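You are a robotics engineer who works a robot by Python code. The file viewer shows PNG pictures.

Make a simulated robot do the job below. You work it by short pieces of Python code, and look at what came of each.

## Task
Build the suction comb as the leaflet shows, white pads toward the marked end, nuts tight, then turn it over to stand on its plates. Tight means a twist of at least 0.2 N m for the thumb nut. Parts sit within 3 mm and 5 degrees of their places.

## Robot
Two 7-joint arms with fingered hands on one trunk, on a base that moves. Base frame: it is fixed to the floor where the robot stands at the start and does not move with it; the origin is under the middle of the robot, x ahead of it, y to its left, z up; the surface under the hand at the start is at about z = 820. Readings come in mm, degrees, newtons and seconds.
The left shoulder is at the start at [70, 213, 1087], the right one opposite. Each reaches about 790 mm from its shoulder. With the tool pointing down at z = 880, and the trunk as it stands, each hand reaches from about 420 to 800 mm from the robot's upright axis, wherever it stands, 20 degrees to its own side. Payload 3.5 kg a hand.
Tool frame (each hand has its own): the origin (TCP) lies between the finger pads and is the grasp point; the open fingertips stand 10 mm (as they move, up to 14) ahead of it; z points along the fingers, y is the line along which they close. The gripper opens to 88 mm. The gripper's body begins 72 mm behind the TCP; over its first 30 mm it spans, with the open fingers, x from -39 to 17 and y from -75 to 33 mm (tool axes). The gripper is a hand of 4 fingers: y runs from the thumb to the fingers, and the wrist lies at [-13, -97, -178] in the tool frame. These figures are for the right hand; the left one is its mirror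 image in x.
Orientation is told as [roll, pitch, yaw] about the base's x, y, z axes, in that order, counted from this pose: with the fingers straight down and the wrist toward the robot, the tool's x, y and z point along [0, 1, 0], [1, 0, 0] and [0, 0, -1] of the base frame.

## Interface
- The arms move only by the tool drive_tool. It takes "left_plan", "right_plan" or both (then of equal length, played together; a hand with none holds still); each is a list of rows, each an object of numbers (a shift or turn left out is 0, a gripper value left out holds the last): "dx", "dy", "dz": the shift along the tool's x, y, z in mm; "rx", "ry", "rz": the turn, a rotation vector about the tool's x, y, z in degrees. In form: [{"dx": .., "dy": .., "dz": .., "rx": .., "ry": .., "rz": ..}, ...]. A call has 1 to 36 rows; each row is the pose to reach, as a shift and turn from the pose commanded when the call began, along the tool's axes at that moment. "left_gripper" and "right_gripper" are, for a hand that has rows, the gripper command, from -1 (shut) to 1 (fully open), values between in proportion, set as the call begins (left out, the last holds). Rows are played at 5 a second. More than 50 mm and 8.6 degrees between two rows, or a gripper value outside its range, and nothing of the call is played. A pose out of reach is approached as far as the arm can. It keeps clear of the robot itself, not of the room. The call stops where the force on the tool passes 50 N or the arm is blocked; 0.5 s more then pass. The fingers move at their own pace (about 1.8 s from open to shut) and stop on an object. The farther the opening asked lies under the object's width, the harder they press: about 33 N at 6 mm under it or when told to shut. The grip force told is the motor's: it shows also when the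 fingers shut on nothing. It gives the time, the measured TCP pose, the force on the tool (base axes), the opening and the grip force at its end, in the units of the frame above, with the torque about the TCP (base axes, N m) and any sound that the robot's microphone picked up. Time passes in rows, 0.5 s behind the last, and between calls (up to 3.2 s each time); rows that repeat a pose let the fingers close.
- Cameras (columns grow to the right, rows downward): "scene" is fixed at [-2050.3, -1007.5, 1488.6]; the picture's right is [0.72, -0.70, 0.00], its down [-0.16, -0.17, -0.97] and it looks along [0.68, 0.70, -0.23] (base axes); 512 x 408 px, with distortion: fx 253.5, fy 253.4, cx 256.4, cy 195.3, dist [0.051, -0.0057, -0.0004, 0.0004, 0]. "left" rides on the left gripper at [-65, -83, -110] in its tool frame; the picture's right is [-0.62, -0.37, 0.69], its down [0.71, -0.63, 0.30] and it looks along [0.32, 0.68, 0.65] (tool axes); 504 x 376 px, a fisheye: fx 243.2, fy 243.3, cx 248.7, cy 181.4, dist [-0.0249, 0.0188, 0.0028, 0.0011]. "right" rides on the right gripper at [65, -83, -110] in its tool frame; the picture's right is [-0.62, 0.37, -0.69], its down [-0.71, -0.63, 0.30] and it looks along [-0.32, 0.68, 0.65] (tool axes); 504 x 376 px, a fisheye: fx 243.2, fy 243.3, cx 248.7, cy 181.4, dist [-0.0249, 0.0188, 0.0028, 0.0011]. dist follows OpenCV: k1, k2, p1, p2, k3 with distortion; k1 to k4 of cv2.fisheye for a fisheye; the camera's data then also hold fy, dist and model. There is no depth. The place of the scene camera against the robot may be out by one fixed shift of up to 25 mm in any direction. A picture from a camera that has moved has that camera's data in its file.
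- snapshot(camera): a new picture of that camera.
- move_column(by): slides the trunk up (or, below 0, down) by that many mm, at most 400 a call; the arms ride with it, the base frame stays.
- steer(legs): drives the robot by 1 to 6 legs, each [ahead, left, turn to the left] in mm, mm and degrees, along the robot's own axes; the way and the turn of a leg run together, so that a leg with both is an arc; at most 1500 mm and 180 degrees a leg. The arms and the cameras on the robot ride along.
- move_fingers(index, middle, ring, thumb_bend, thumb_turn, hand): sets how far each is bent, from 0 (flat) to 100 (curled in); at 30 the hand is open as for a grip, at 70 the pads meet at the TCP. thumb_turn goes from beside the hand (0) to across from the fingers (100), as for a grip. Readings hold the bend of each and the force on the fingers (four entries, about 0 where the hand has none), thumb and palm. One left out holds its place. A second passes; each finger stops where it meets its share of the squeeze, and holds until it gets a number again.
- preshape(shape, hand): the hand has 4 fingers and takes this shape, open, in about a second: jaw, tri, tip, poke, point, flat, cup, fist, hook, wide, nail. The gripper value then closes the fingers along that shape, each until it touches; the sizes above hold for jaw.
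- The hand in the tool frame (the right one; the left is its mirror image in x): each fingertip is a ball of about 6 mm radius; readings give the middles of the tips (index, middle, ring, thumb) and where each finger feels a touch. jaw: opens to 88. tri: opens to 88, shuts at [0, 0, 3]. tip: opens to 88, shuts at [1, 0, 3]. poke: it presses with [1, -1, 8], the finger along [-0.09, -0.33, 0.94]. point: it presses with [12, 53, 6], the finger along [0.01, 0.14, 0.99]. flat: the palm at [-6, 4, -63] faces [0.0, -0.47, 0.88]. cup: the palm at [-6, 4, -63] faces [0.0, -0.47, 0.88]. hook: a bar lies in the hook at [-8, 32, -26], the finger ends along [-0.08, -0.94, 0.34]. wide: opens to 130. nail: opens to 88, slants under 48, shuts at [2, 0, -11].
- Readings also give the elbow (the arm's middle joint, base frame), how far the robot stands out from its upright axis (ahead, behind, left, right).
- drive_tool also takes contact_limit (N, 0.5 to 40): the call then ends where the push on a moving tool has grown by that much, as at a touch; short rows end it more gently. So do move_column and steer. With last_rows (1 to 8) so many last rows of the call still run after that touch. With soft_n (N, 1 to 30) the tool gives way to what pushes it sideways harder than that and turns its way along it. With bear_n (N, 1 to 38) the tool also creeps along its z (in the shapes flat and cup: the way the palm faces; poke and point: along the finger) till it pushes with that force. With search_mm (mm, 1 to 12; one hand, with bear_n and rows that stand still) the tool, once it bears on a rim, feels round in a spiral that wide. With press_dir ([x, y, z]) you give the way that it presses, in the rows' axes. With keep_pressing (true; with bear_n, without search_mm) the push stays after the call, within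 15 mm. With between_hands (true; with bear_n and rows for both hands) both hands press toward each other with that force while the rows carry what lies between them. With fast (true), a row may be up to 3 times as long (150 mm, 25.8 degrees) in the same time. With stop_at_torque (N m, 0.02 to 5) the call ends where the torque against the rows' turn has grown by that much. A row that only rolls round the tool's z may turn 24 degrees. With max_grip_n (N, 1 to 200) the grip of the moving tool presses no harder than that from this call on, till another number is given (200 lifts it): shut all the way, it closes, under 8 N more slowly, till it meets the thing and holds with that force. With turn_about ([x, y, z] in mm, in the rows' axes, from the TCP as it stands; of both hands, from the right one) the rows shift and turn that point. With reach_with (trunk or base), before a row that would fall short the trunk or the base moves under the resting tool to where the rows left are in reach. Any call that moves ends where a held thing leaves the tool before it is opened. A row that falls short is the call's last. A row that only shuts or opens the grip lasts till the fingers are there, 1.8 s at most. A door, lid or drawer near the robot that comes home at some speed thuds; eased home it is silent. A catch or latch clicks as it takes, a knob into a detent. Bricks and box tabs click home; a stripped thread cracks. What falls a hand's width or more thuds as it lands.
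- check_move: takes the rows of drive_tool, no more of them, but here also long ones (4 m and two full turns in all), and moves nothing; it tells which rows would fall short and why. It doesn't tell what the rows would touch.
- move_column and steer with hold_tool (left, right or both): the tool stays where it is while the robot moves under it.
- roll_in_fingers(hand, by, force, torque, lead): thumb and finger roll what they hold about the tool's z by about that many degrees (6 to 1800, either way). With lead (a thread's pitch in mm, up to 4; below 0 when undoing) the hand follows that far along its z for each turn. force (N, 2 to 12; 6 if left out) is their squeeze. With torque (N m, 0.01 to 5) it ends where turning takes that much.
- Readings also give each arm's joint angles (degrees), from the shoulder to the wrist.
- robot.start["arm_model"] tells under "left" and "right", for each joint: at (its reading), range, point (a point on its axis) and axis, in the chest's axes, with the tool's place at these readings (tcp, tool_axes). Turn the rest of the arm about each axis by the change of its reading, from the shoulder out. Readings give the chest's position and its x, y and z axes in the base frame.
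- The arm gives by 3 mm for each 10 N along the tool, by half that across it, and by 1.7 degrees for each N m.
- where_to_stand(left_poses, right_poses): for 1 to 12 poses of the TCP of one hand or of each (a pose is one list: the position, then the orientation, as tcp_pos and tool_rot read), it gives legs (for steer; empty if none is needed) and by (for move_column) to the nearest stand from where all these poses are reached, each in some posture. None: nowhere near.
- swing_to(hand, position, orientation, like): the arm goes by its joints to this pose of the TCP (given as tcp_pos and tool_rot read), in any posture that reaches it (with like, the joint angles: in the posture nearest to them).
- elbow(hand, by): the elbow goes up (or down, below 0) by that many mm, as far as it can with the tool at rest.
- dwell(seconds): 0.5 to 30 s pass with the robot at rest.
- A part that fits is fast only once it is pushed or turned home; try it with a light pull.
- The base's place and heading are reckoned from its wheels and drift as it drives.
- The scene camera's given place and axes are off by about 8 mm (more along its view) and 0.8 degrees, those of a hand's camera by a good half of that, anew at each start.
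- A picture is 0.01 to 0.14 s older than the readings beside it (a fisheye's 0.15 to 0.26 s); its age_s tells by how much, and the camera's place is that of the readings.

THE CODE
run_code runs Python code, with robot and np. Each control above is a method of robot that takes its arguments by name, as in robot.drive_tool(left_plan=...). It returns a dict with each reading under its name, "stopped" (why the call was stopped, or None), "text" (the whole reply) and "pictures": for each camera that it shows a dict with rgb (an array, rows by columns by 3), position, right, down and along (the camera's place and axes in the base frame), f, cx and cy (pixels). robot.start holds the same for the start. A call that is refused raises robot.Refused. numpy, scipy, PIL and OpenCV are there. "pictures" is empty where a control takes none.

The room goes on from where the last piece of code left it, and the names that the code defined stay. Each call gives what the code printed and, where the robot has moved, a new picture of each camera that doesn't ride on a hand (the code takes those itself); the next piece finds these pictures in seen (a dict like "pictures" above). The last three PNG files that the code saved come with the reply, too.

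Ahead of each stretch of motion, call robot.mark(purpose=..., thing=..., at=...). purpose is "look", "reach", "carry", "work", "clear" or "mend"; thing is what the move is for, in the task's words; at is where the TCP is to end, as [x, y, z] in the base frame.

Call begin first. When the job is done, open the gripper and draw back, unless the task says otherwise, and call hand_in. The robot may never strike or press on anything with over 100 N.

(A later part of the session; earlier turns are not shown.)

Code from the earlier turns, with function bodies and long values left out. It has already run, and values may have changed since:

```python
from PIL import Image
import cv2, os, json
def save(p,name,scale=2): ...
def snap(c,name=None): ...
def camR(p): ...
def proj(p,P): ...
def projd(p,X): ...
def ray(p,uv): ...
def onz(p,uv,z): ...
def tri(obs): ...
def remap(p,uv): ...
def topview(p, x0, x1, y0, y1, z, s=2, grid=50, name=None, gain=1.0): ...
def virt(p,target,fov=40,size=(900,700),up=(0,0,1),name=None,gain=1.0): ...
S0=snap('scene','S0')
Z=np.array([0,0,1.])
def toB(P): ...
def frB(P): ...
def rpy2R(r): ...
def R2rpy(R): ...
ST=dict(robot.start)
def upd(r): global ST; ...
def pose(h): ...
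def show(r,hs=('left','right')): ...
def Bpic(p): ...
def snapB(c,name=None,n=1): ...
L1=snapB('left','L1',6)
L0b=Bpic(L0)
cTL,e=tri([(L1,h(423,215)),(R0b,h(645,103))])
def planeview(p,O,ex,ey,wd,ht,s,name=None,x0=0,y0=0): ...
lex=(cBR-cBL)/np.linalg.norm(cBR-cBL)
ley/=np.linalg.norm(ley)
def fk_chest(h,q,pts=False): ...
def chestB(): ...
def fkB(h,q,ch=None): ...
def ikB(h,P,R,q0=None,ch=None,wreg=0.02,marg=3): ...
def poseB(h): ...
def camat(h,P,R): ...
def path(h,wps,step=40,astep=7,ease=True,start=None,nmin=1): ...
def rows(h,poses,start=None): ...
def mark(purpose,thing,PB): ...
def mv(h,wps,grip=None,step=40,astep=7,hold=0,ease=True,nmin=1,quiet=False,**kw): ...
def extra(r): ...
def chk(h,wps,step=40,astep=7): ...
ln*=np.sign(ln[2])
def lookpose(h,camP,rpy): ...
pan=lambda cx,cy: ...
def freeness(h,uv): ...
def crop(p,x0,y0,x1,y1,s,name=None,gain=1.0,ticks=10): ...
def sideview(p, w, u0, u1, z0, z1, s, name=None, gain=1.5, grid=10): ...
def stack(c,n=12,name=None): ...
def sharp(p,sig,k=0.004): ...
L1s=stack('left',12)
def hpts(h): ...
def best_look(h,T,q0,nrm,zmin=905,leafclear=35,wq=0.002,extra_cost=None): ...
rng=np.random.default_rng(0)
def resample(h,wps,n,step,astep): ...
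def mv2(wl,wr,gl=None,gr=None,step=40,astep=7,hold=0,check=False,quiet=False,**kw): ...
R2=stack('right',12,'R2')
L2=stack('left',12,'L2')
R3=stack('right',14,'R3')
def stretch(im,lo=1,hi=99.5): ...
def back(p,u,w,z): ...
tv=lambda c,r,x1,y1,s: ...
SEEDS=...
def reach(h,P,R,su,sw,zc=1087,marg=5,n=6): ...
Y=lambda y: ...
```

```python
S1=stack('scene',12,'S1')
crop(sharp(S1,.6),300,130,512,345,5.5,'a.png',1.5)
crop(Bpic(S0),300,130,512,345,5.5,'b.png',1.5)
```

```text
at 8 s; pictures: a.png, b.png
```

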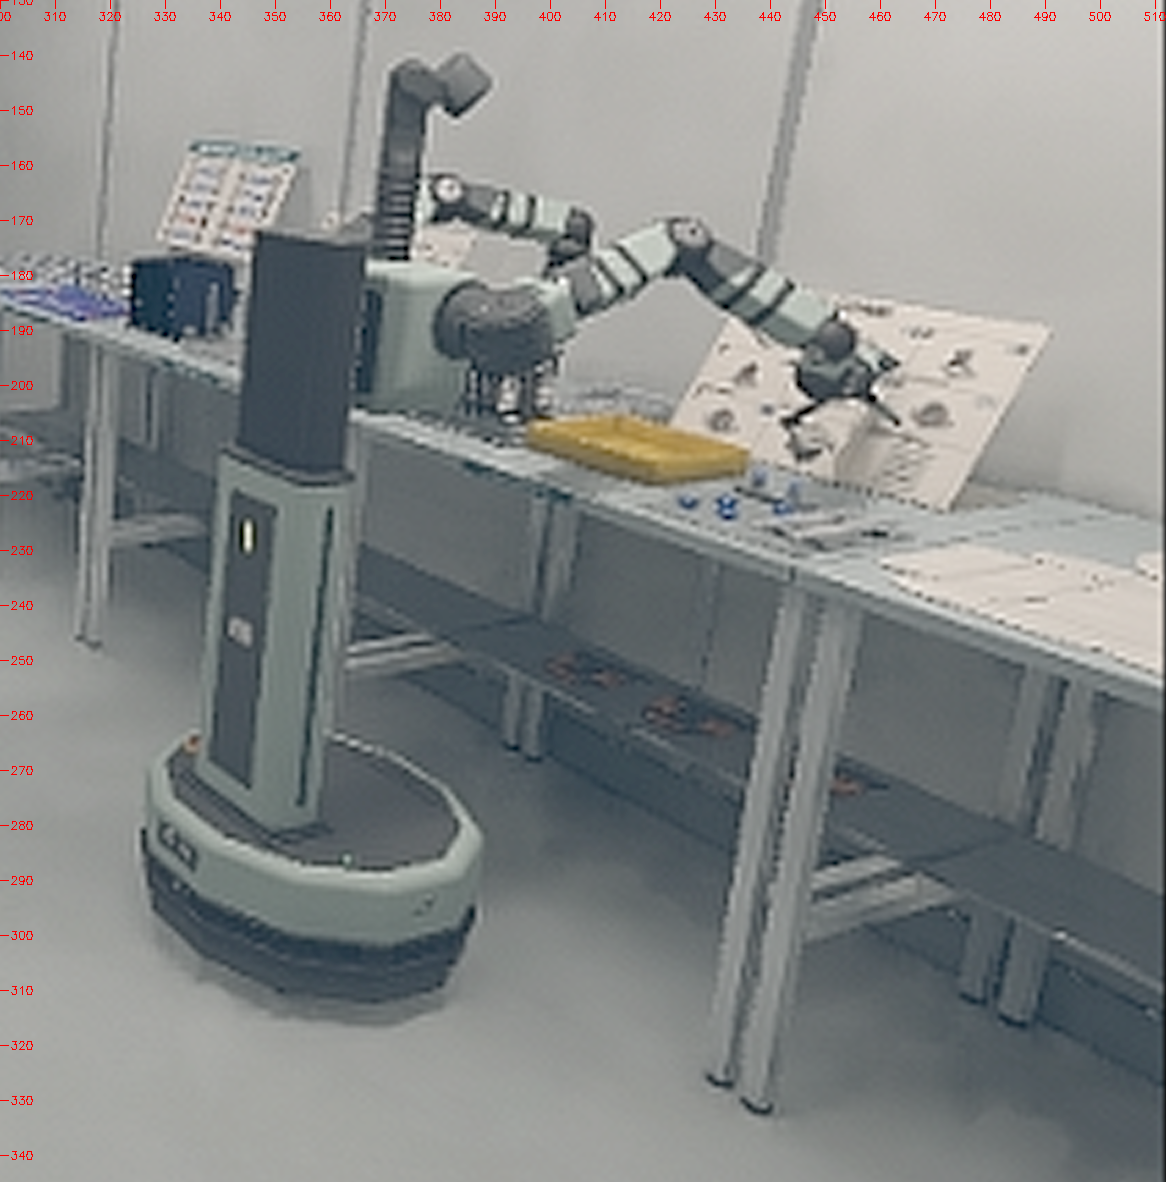

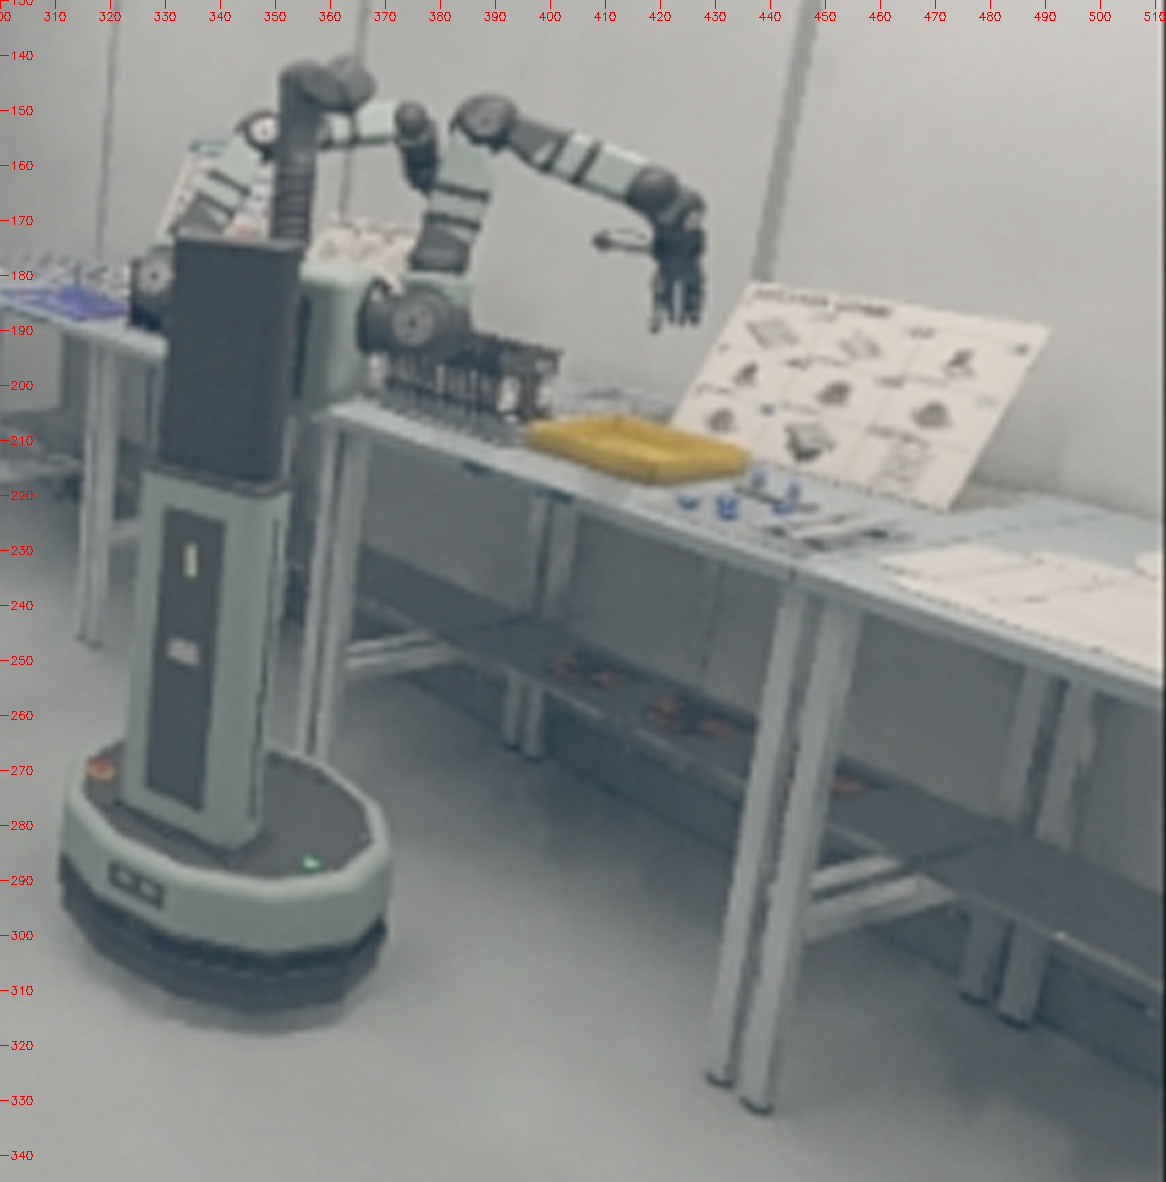

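```python
print([onz(S1,x,0).round() for x in((431,327),(438,331.5),(477,312),(395,266))],onz(Bpic(S0),(359,262),100).round(),onz(Bpic(S0),(362,215),700).round())
print(chestB()[0])
def obst(hp):
    c=0
    # rack, tray, frame path
    def box(lo,hi,m):
        d=np.maximum(np.maximum(np.array(lo)-hp,hp-np.array(hi)),0);return np.sum(np.clip(m-np.linalg.norm(d,axis=1),0,None)**2)
    return box((490,-10,820),(636,245,977),50)+box((520,-285,820),(752,-30,866),40)+box((690,-20,820),(1010,230,1100),30)
def densify(h,P,R):
    a=np.vstack([hpts(h),[[0,0,-60],[0,-60,-100],[0,-97,-178]]]);return a@R.T+P
save_c=ST['chest position'];ST['chest position']=list(frB([195,15,1087]))
TV=np.array([(795,10,830),(788,168,830),(720,70,1050),(800,190,1050),(900,110,1050),(820,-10,1050)],float)
for s in range(5):
    best_look('right',TV,np.array(ST['right_joint angles'])+rng.normal(0,15,7),np.array([-.6,-.8,0]),wq=0.001,extra_cost=lambda P,R,pts,hp:obst(densify('right',P,R)))
ST['chest position']=save_c
```

```text
[array([ 419., -581.,    0.]), array([ 422., -631.,    0.]), array([ 956., -591.,    0.]), array([984., 216.,   0.])] [520. 291. 100.] [384. 176. 700.]
[ 152.10849251  -31.9727463  1086.3       ]
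368 q [ -60.  139. -141.  119.  -18.   45.  -49.] P [775. -70. 981.] [ 30. -39.  -2.] cam [ 631.  -64. 1029.] [268. 344. 162. 306. 321. 198.] [63.  8.  7. 11. 79. 76.] 78.0 elb [ 474. -379. 1185.]
392 q [  76.   -6.  -51.   25.   78.  109. -166.] P [808. -73. 986.] [ 80. -36.  17.] cam [ 726. -199. 1005.] [282. 412. 273. 399. 358. 216.] [  8.  39.  85. 116.  44.  62.] 35.0 elb [ 543. -190.  995.]
618 q [  83.  -17.  -78.   94.    6.  109. -112.] P [ 808. -315. 1001.] [157.  56.  13.] cam [ 726. -440. 1024.] [495. 641. 511. 635. 578. 441.] [ 5. 23.  4. 29.  6. 28.] 40.0 elb [ 549. -140. 1048.]
411 q [  84.  -17.  -98.   55.   78.  104. -166.] P [ 844.  -97. 1039.] [ 26. -27.  32.] cam [ 728. -158. 1117.] [339. 438. 238. 361. 325. 186.] [ 57.  58.   8.  57. 104. 109.] 35.0 elb [ 551. -140. 1061.]
585 q [ 132.  -16.  -60.   59.  -78.   19. -114.] P [ 887. -139. 1195.] [-92.  49. 100.] cam [ 798. -260. 1212.] [468. 574. 376. 479. 417. 299.] [ 1. 52. 65.  7.  1. 45.] 102.0 elb [ 487. -142. 1271.]
at 8 s; pictures: none, as the robot has not moved
```

```python
ch=(np.array([195,15,1087.]),np.eye(3))
for P,rp in(((820,-130,960),(0,-65,40)),((820,-140,965),(0,-60,30)),((820,-140,965),(-15,-60,40)),((820,-140,965),(15,-60,15)),((820,-140,965),(30,-50,0))):
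    R=rpy2R(rp);q,e=ikB('right',P,R,None,ch,0.004);p=camat('right',P,R);hp=densify('right',np.array(P),R)
    print(rp,q.round(),round(e),p['position'].round(),freeness('right',proj(p,TV)).round(),((hp-cTL)@ln).min().round(),hp[:,2].min().round(),hp[:,1].max().round())
for P,rp in(((897,96,827),(0,0,4)),((800,100,1050),(0,0,-50)),((800,100,1050),(0,0,0)),((780,100,1050),(0,0,90)),((780,100,830),(0,0,90)),((780,100,830),(0,0,-90)),((780,150,990),(0,0,-90)),((780,47,990),(0,0,-90)),((780,100,990),(0,0,-60))):
    q,e=reach('left',P,rpy2R(rp),195,15);print(P,rp,q.round(),round(e))
```

```text
(0, -65, 40) [106.  27.   6.  84. -81.  23. -73.] 0 [ 675. -167.  933.] [  7. -16. -19.  32.  96.  79.] 52.0 905.0 -93.0
(0, -60, 30) [115.  19.  -6.  95. -81.  40. -71.] 0 [ 669. -152.  950.] [-10. -43. -59.  -8.  63.  55.] 57.0 911.0 -103.0
(-15, -60, 40) [115.  19.  -4.  97. -81.  42. -82.] 0 [ 670. -146.  940.] [-18. -53. -72. -25.  53.  52.] 59.0 910.0 -99.0
(15, -60, 15) [114.  19.  -4.  96. -81.  43. -66.] 0 [ 668. -145.  957.] [-16. -56. -55.  -5.  65.  53.] 53.0 910.0 -110.0
(30, -50, 0) [119.   3. -21.  99. -78.  55. -36.] 0 [ 669. -139.  985.] [ -5. -56. -87. -31.  60.  47.] 40.0 914.0 -118.0
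(897, 96, 827) (0, 0, 4) [100.  -5.  38.  42.  39. -11. -21.] 0
(800, 100, 1050) (0, 0, -50) [132.  19.  48.  71.  31. -39. -64.] 0
(800, 100, 1050) (0, 0, 0) [137.   9.  50.  77.  54. -17. -19.] 0
(780, 100, 1050) (0, 0, 90) [136. -18.  27.  61.  79. -53.  46.] 76
(780, 100, 830) (0, 0, 90) [106. -18.  32.  51.  79. -33.  57.] 48
(780, 100, 830) (0, 0, -90) [106.  15.  37.  61.   4. -50. -95.] 0
(780, 150, 990) (0, 0, -90) [123.  20.  38.  61.  12. -67. -95.] 0
(780, 47, 990) (0, 0, -90) [120.  10.  44.  57.  14. -62. -88.] 0
(780, 100, 990) (0, 0, -60) [127.  23.  48.  79.  25. -36. -72.] 0
at 8 s; pictures: none, as the robot has not moved
```

```python
for P,rp in(((790,-100,960),(0,-65,55)),((790,-110,960),(0,-55,55)),((785,-110,965),(0,-50,60)),((780,-100,965),(0,-60,65)),((780,-100,965),(15,-55,50))):
    R=rpy2R(rp);q,e=ikB('right',P,R,None,ch,0.004);p=camat('right',P,R);hp=densify('right',np.array(P),R)
    print(rp,q.round(),round(e),p['position'].round(),freeness('right',proj(p,TV)).round(),((hp-cTL)@ln).min().round(),hp[:,2].min().round(),hp[:,1].max().round())
q=None
for yw in(4,-40,-80,-120,-150,-176):
    q,e=ikB('left',(790,100,850),Y(yw),q,ch,0.004);print(yw,q.round(),round(e))
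```

```text
(0, -65, 55) [103.  30.  12.  79. -81.   5. -69.] 0 [ 659. -173.  933.] [49. 40. 46. 90. 62. 39.] 74.0 905.0 -60.0
(0, -55, 55) [113.  23.  -3.  82. -81.   9. -61.] 0 [ 658. -185.  957.] [71. 61. 31. 71. 57. 49.] 75.0 908.0 -63.0
(0, -50, 60) [115.  21.  -7.  79. -81.   4. -55.] 0 [ 660. -196.  974.] [86. 83. 40. 77. 40. 38.] 80.0 916.0 -60.0
(0, -60, 65) [104.  30.  12.  72. -81.  -7. -59.] 0 [ 663. -196.  950.] [ 70.  76.  70. 101.  32.  17.] 85.0 911.0 -56.0
(15, -55, 50) [109.  26.   3.  76. -81.  -0. -50.] 0 [ 659. -191.  970.] [80. 81. 62. 99. 38. 33.] 81.0 912.0 -57.0
4 [119.   6.  41.  89.  42.   7.  -4.] 0
-40 [119.  17.  34.  86.  12.  -9. -51.] 0
-80 [111.  14.  29.  65.  -6. -44. -79.] 0
-120 [  89.   -2.   33.   12.   -1.  -94. -113.] 0
-150 [  90.   -6.   24.   11.    0. -105. -138.] 30
-176 [  91.  -11.   11.   11.    0. -111. -162.] 43
at 8 s; pictures: none, as the robot has not moved
```

```python
D=np.array([44,46,0.])
wl=[(np.array([897,96,910])-D,Y(4))]
wr=[(np.array([790,-110,960])-D,rpy2R((0,-58,55)))]
mv2(wl,wr,check=True)
mark('reach','the frame',(897,96,910))
r=mv2(wl,wr,step=42)
r=upd(robot.steer(legs=[[44,46,0]]));show(r);extra(r);print(chestB()[0])
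L3=stack('left',10,'L3');R4=stack('right',12,'R4')
save(sharp(L3,.5),'a.png');save(sharp(R4,.8),'b.png')
virt(sharp(R4,.8),(850,80,835),40,(1200,700),name='c.png');
```

```text
every row is in reach
left fingertips at the last pose, as now bent (base frame): [[853.0, -296.0, 909.0], [859.0, -283.0, 908.0], [863.0, -270.0, 910.0], [761.0, -260.0, 910.0]]
right fingertips at the last pose, as now bent (base frame): [[652.0, -409.0, 999.0], [660.0, -420.0, 999.0], [666.0, -433.0, 1001.0], [609.0, -442.0, 915.0]]
t 10.2 stopped None
left B [852.7  51.1 909.9] rpyB [0.1 0.5 4.3] F [-0.2  0.2 -0.1] T [-0.02  0.01  0.  ] open 87.5 grip 0.0 q [112.5, -4.1, 35.6, 47.9, 40.8, -18.9, -18.2]
right B [ 746.9 -157.   958.8] rpyB [ -0.1 -57.5  55.3] F [-0.6  0.2  0.1] T [-0.03  0.04 -0.02] open 87.7 grip 0.0 q [110.4, 25.0, 1.0, 82.0, -80.8, 8.0, -64.4]
   > left joints allow a turn about the tool's z of: [60.0, -20.0]
   > right joints allow a turn about the tool's z of: [310.0, -160.0]
t 11.8 stopped None
left B [896.2  97.3 910.7] rpyB [0.  0.3 4.3] F [0.8 0.3 0.3] T [0.   0.   0.01] open 87.5 grip 0.0 q [112.6, -3.8, 35.7, 48.4, 40.7, -18.6, -18.1]
right B [ 790.4 -110.7  957.5] rpyB [ -0.1 -57.8  55.1] F [-0.7 -0.8 -0.4] T [ 0.01  0.02 -0.02] open 87.7 grip 0.1 q [110.3, 25.0, 1.0, 82.0, -81.0, 8.1, -64.5]
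[ 195.89285243   13.32967998 1089.        ]
at 12 s; pictures: scene, a.png, b.png, c.png
```

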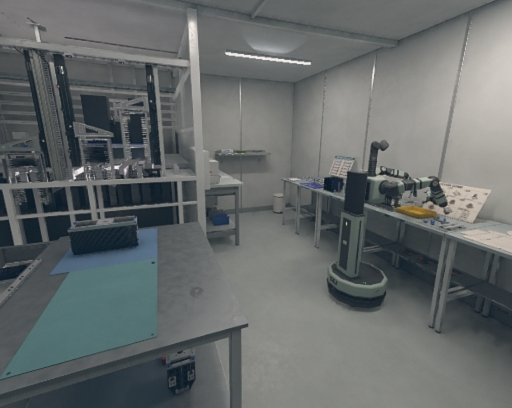

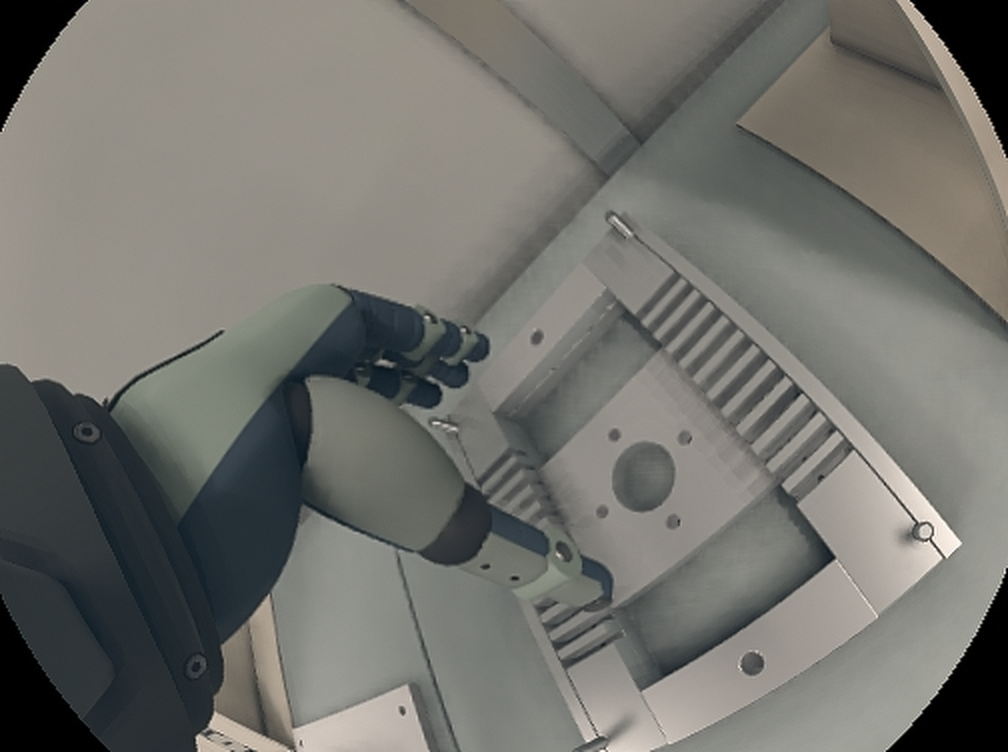

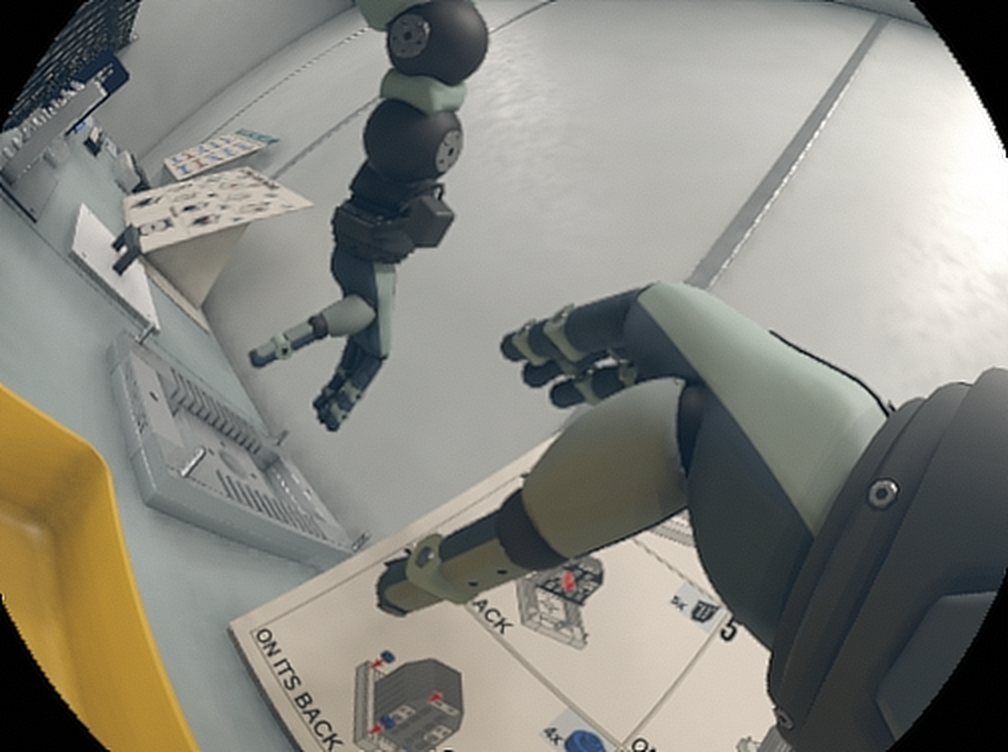

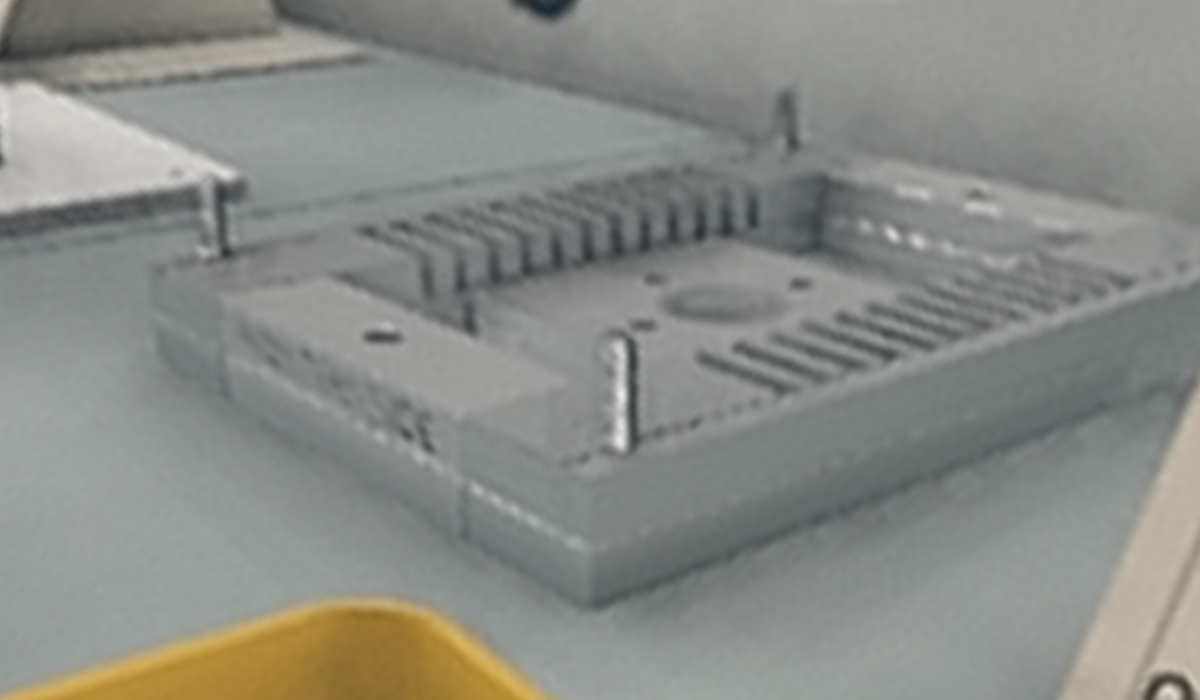

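```python
R4=stack('right',30,'R4')
a=np.radians(3.9);es=np.array([np.cos(a),np.sin(a),0]);et=np.array([-np.sin(a),np.cos(a),0]);FC=np.array([897.4,96.4,842])
O=FC-105*es+90*et+np.array([0,0,18])
ims=[stretch(planeview(sharp(p,s,k),O,-et,-Z,180,50,7.5)) for p,s,k in((R4,.8,.003),(L0b,.5,.03),(L1s,.5,.01))]
Image.fromarray(np.vstack(ims)).save('a.png')
Image.fromarray(stretch(crop(sharp(R4,.8,.003),45,155,125,265,11,ticks=0))).save('b.png')
virt(sharp(R4,.8),(896,97,990),55,(1000,1100),name='c.png',gain=1.4);
```

```text
at 12 s; pictures: a.png, b.png, c.png
```

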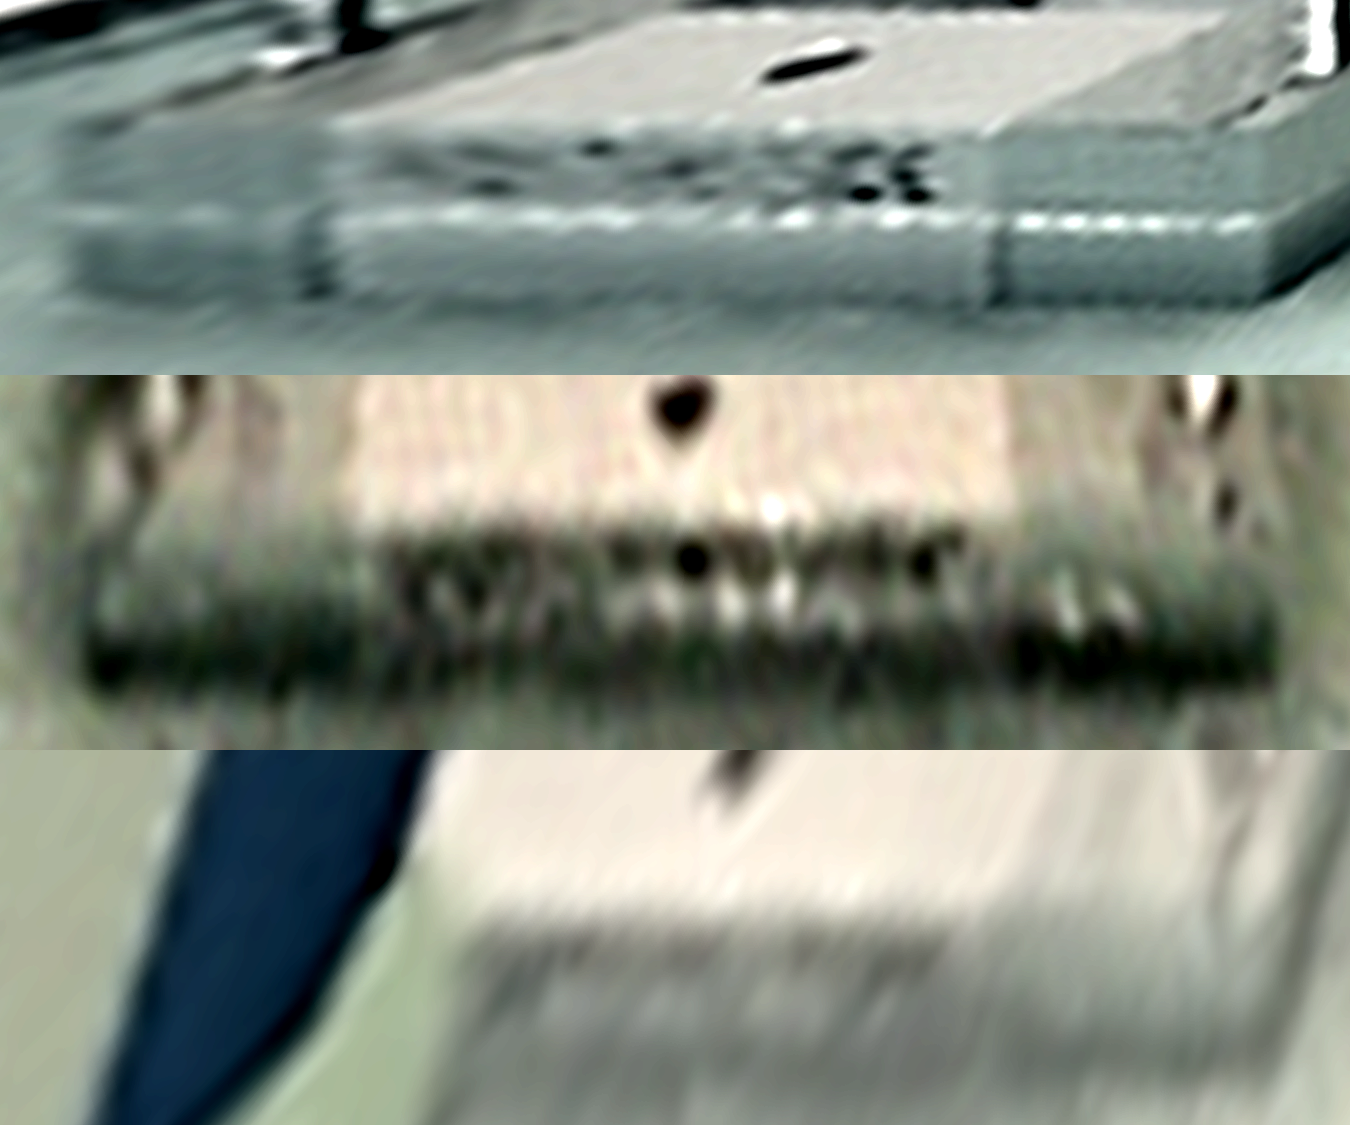

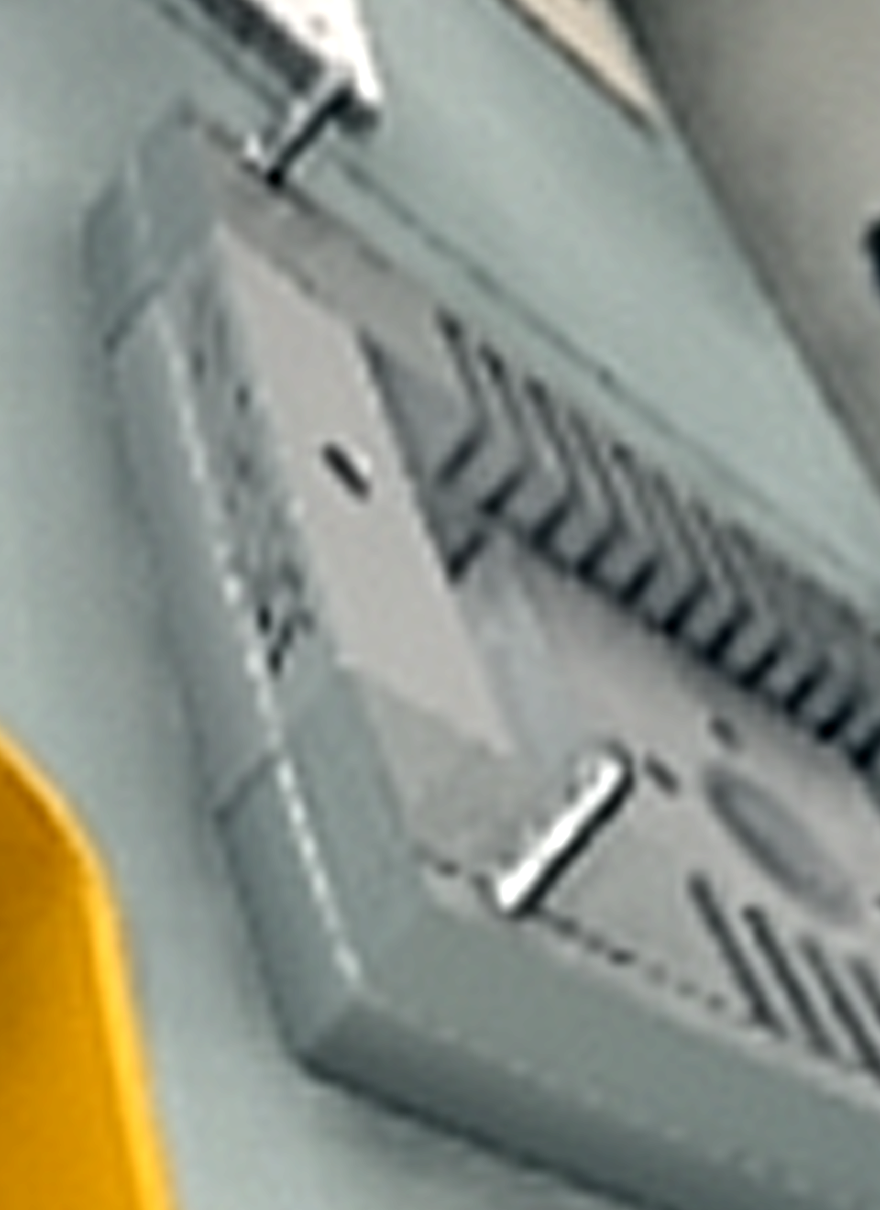

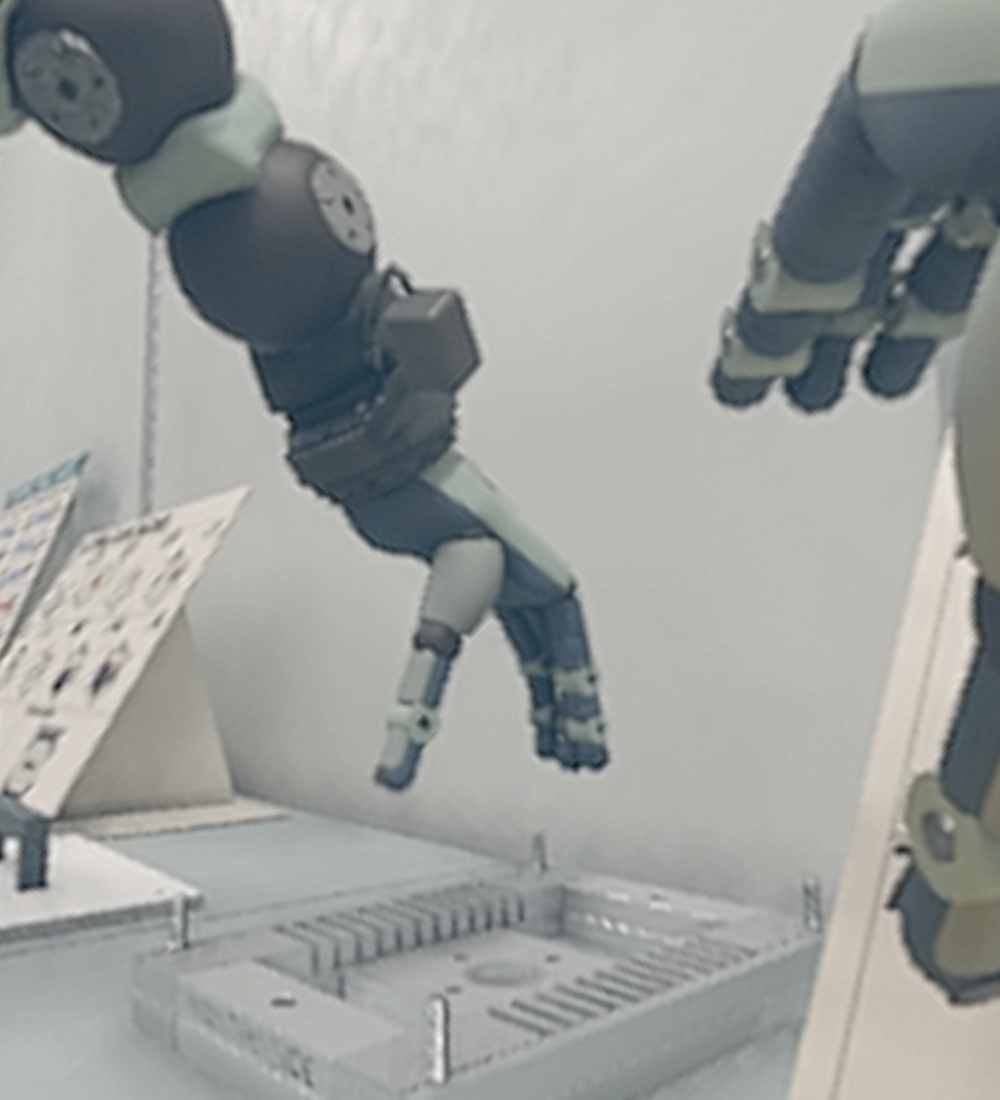

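```python
im=topview(sharp(L3,.5),780,1020,0,200,842,5,50)
Image.fromarray(im).save('a.png')
im=topview(sharp(L3,.5),830,970,30,160,829,8,10);Image.fromarray(im).save('b.png')
# finger check of camera placement
def tipsB(h):
    P,R=poseB(h);return np.array(ST[h+'_fingertips'])@R.T+P
def mark_pts(p,pts,s=3,col=(255,0,0),img=None):
    im=cv2.resize(p['rgb'],None,fx=s,fy=s,interpolation=cv2.INTER_CUBIC) if img is None else img
    for uv in proj(p,pts).reshape(-1,2): cv2.drawMarker(im,(int(round((uv[0]+.5)*s-.5)),int(round((uv[1]+.5)*s-.5))),col,cv2.MARKER_CROSS,9,1)
    return im
a=mark_pts(sharp(L3,.5),tipsB('left'),4)[600:1300,750:1350];b=mark_pts(sharp(R4,.8),np.vstack([tipsB('left'),tipsB('right')]),4)[600:1300,450:1250]
Image.fromarray(np.hstack([a,b])).save('c.png')
```

```text
at 12 s; pictures: a.png, b.png, c.png
```

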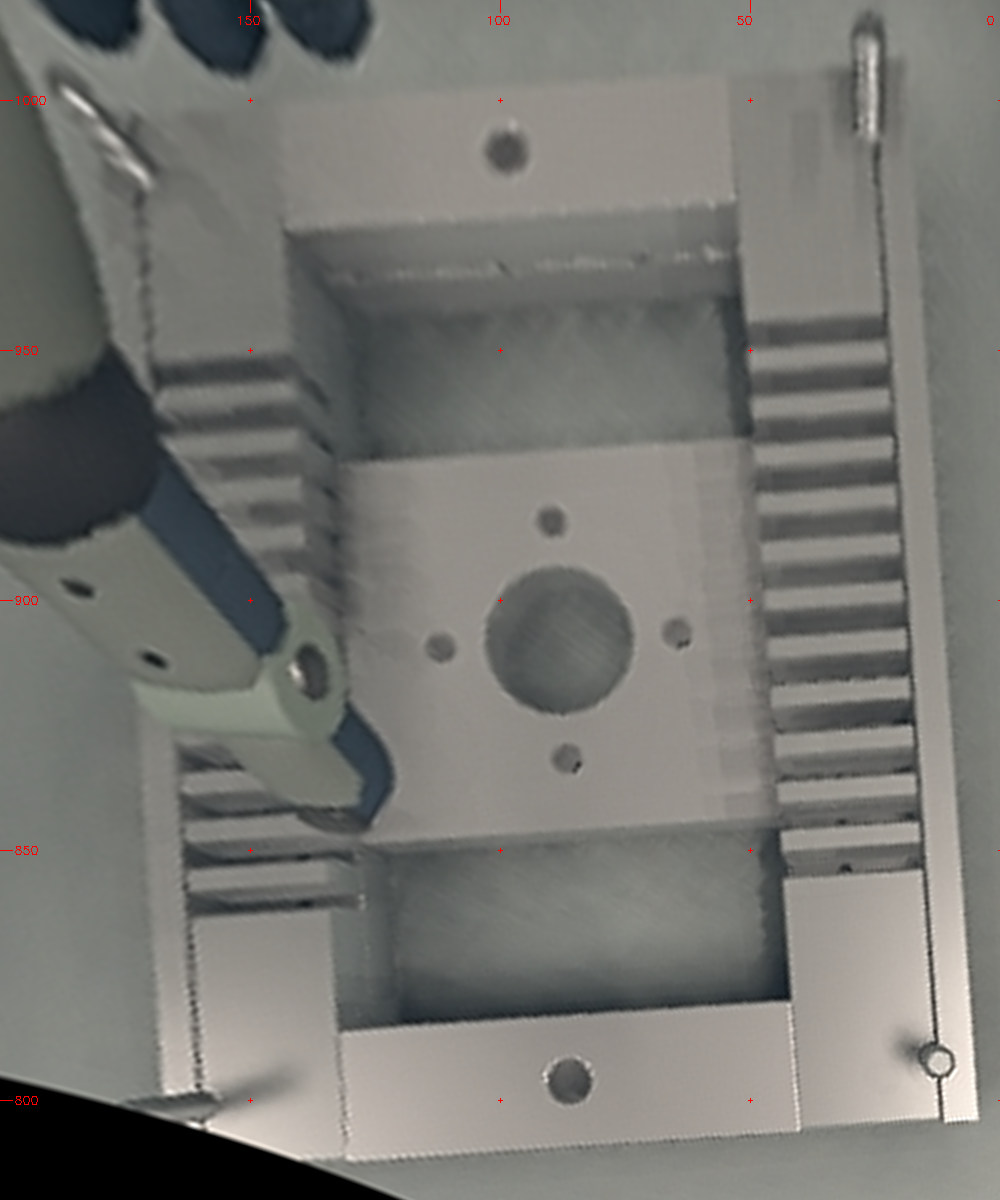

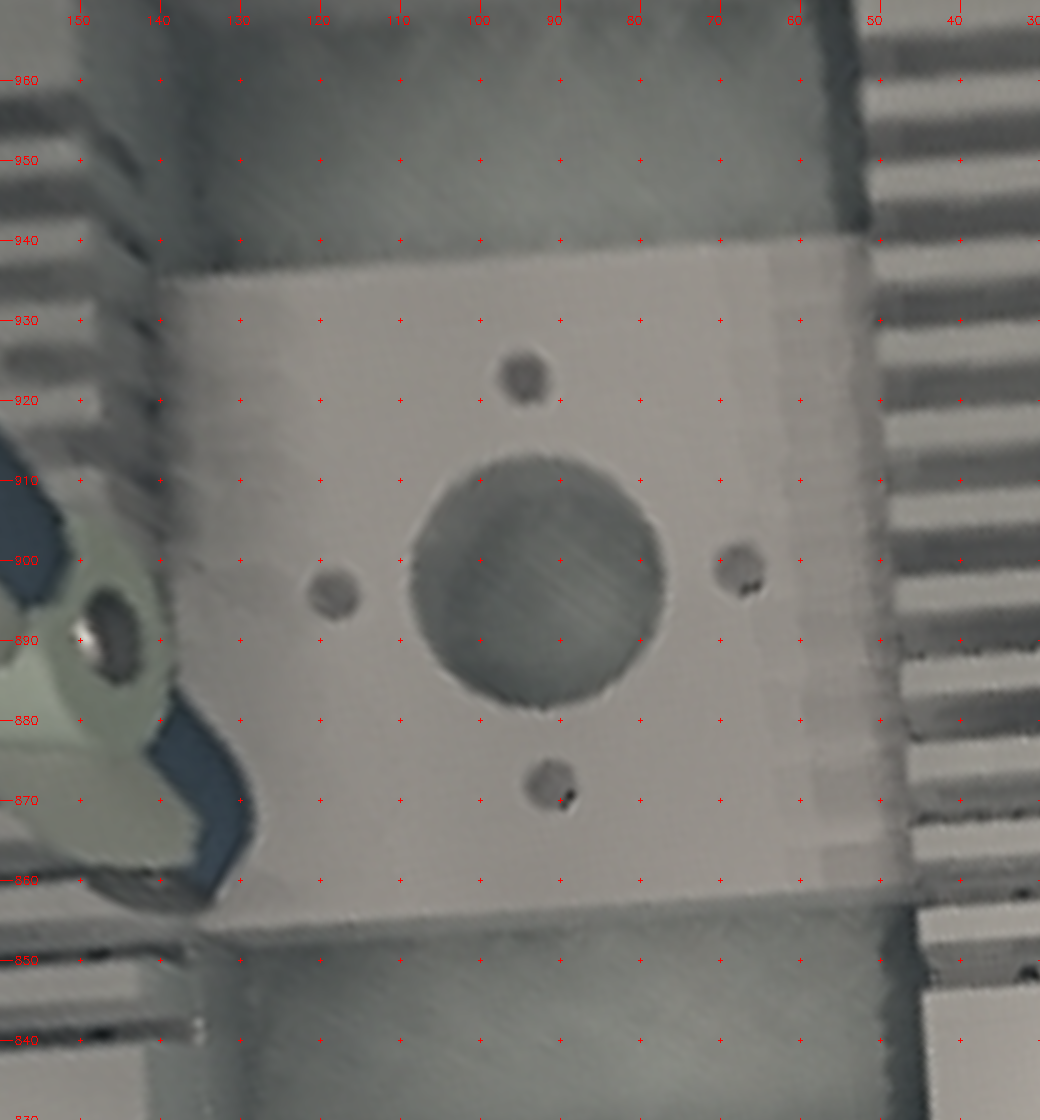

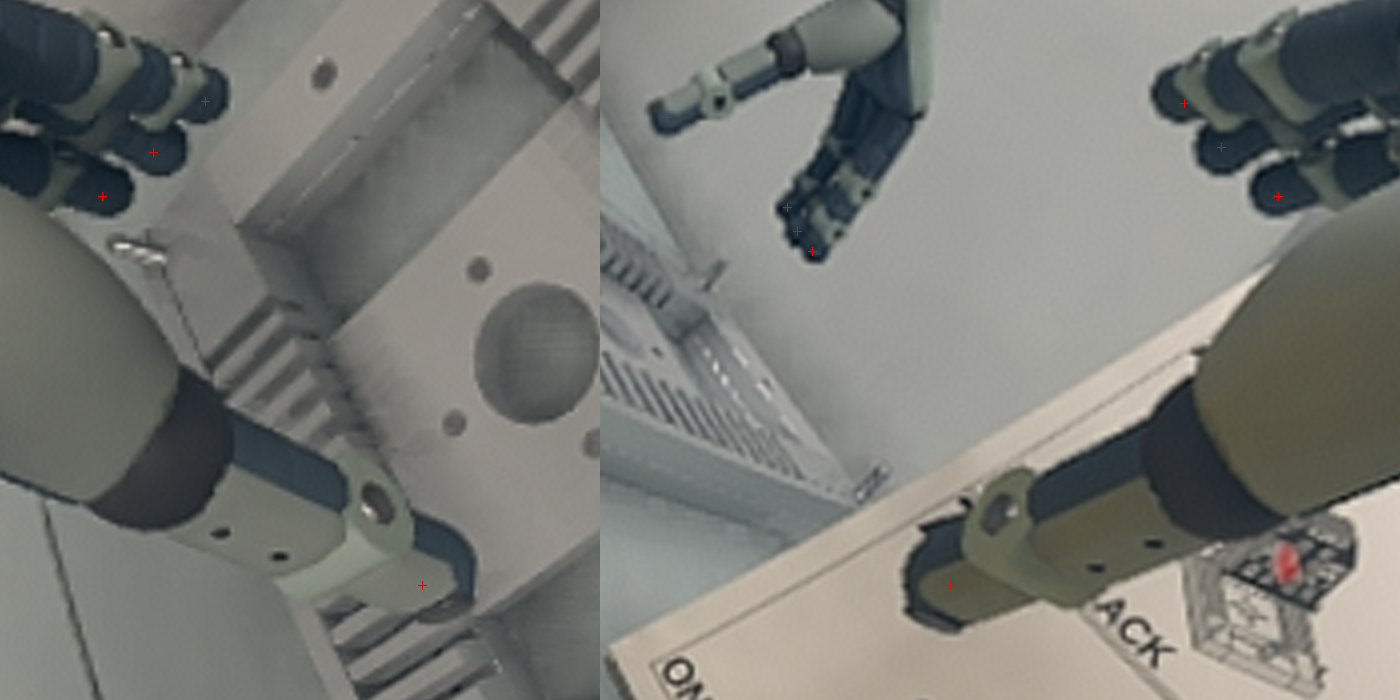

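```python
mark('reach','the frame',(896,91,830))
r=mv('left',[((896,90.5,865),Y(3.9)),((896,90.5,842),Y(3.9))],step=25)
r=mv('left',[((896,90.5,824),Y(3.9))],step=3,ease=False,contact_limit=3)
print(r['left_finger forces'])
L4=stack('left',4);R5=stack('right',4)
Image.fromarray(np.hstack([crop(L4,170,130,400,360,3,ticks=0),crop(sharp(R5,.8,.01),40,130,220,360,3,ticks=0)])).save('a.png')
```

```text
t 13.2 stopped None
left B [896.6  89.8 841.7] rpyB [-0.2  0.   3.8] F [0.3 0.1 0.8] T [ 0.01  0.03 -0.02] open 87.5 grip 0.0 q [104.9, -4.7, 34.3, 47.3, 36.5, -12.5, -16.3]
   > left joints allow a turn about the tool's z of: [50.0, -20.0]
t 15.0 stopped stopped in row 6 (left hand): the force on the tool changed by as much as was asked; the commanded pose now lies on the row's line, as far along as the tool got
left B [895.7  90.7 829.1] rpyB [-0.1 -0.3  3.9] F [0.4 0.3 0.6] T [-0.    0.01 -0.01] open 88.0 grip 0.0 q [103.5, -4.7, 33.8, 47.1, 35.6, -11.1, -15.9]
   > left_touch: [-, [7.4, 53.2, 10.0], -, -]
   > left joints allow a turn about the tool's z of: [50.0, -20.0]
   > stopped in row 6 (left hand): the force on the tool changed by as much as was asked; the commanded pose now lies on the row's line, as far along as the tool got
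[0.0, 0.4, 0.0, 0.0, 0.1, 0.0]
at 15 s; pictures: scene, a.png
```

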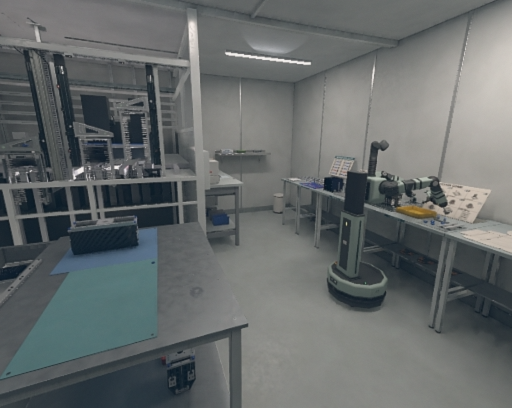

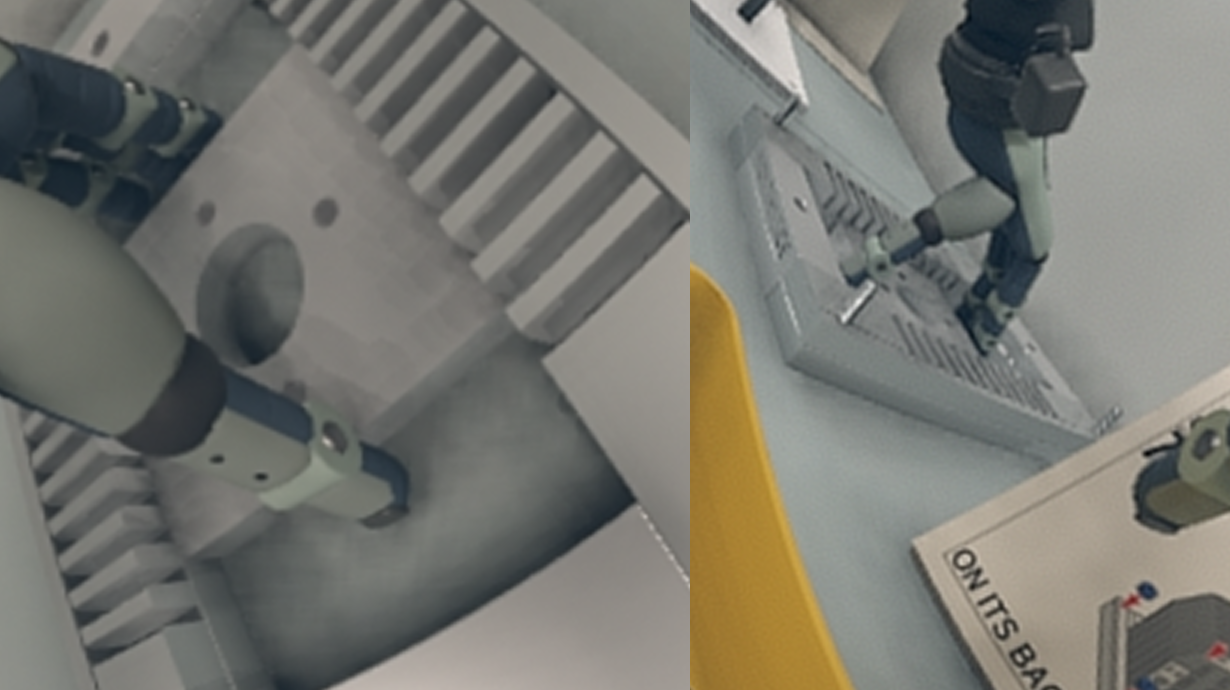

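```python
def fing(r,h):
    print('  tips',r[h+'_fingertips'],'ff',r[h+'_finger forces'],'bend',r[h+'_bend'])
P,R=poseB('left')
mark('reach','the frame',P)
r=mv('left',[(P+[0,0,.7],R)],grip=-1,hold=4);fing(r,'left')
P,R=poseB('left')
mark('carry','the frame',P+[0,0,15])
r=mv('left',[(P+[0,0,15],R)],step=5,hold=2);fing(r,'left')
L4=stack('left',4);R5=stack('right',4)
Image.fromarray(np.hstack([crop(L4,170,130,400,360,3,ticks=0),crop(sharp(R5,.8,.01),40,130,220,360,3,ticks=0)])).save('a.png')
```

```text
t 16.6 stopped None
left B [895.   89.1 829.9] rpyB [0.2 0.3 3.7] F [-0.2  0.2  1.8] T [-0.01  0.11 -0.13] open 76.1 grip 32.7 q [103.4, -5.1, 33.6, 46.2, 35.9, -12.5, -16.4]
   > left_mean force: [0.4, -0.28, 1.34]
   > left_touch: [[-4.9, 39.9, 0.0], [8.2, 39.9, 2.7], [22.6, 39.6, 0.0], [0.3, -39.8, -2.1]]
   > right_mean force: [0.08, 0.23, 0.34]
   > left joints allow a turn about the tool's z of: [50.0, -20.0]
  tips [[-4.8, 41.9, 3.6], [9.0, 43.4, 3.7], [22.3, 43.3, -0.2], [0.2, -44.0, 2.8]] ff [20.0, 10.0, 5.2, 0.0, 34.7, 0.0] bend [37.0, 36.0, 36.0, 34.0, 98.0]
t 18.5 stopped None
left B [899.4  91.2 847.8] rpyB [-0.1 -0.2  4. ] F [6.5 0.6 1.3] T [ 0.03  0.11 -0.01] open 72.8 grip 33.0 q [105.9, -4.7, 34.1, 47.8, 36.7, -12.6, -16.0]
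   > left_mean force: [0.39, 0.08, -12.54]
   > left_touch: [[-4.5, 34.7, 6.1], -, -, -]
   > right_mean force: [0.21, -0.09, 0.25]
   > left joints allow a turn about the tool's z of: [50.0, -20.0]
  tips [[-4.1, 38.6, 4.2], [8.2, 39.4, 2.8], [22.5, 41.7, 1.2], [1.8, -33.3, 4.0]] ff [2.8, 0.0, 0.0, 0.0, 0.1, 0.0] bend [40.0, 39.0, 39.0, 34.0, 100.0]
at 18 s; pictures: scene, a.png
```

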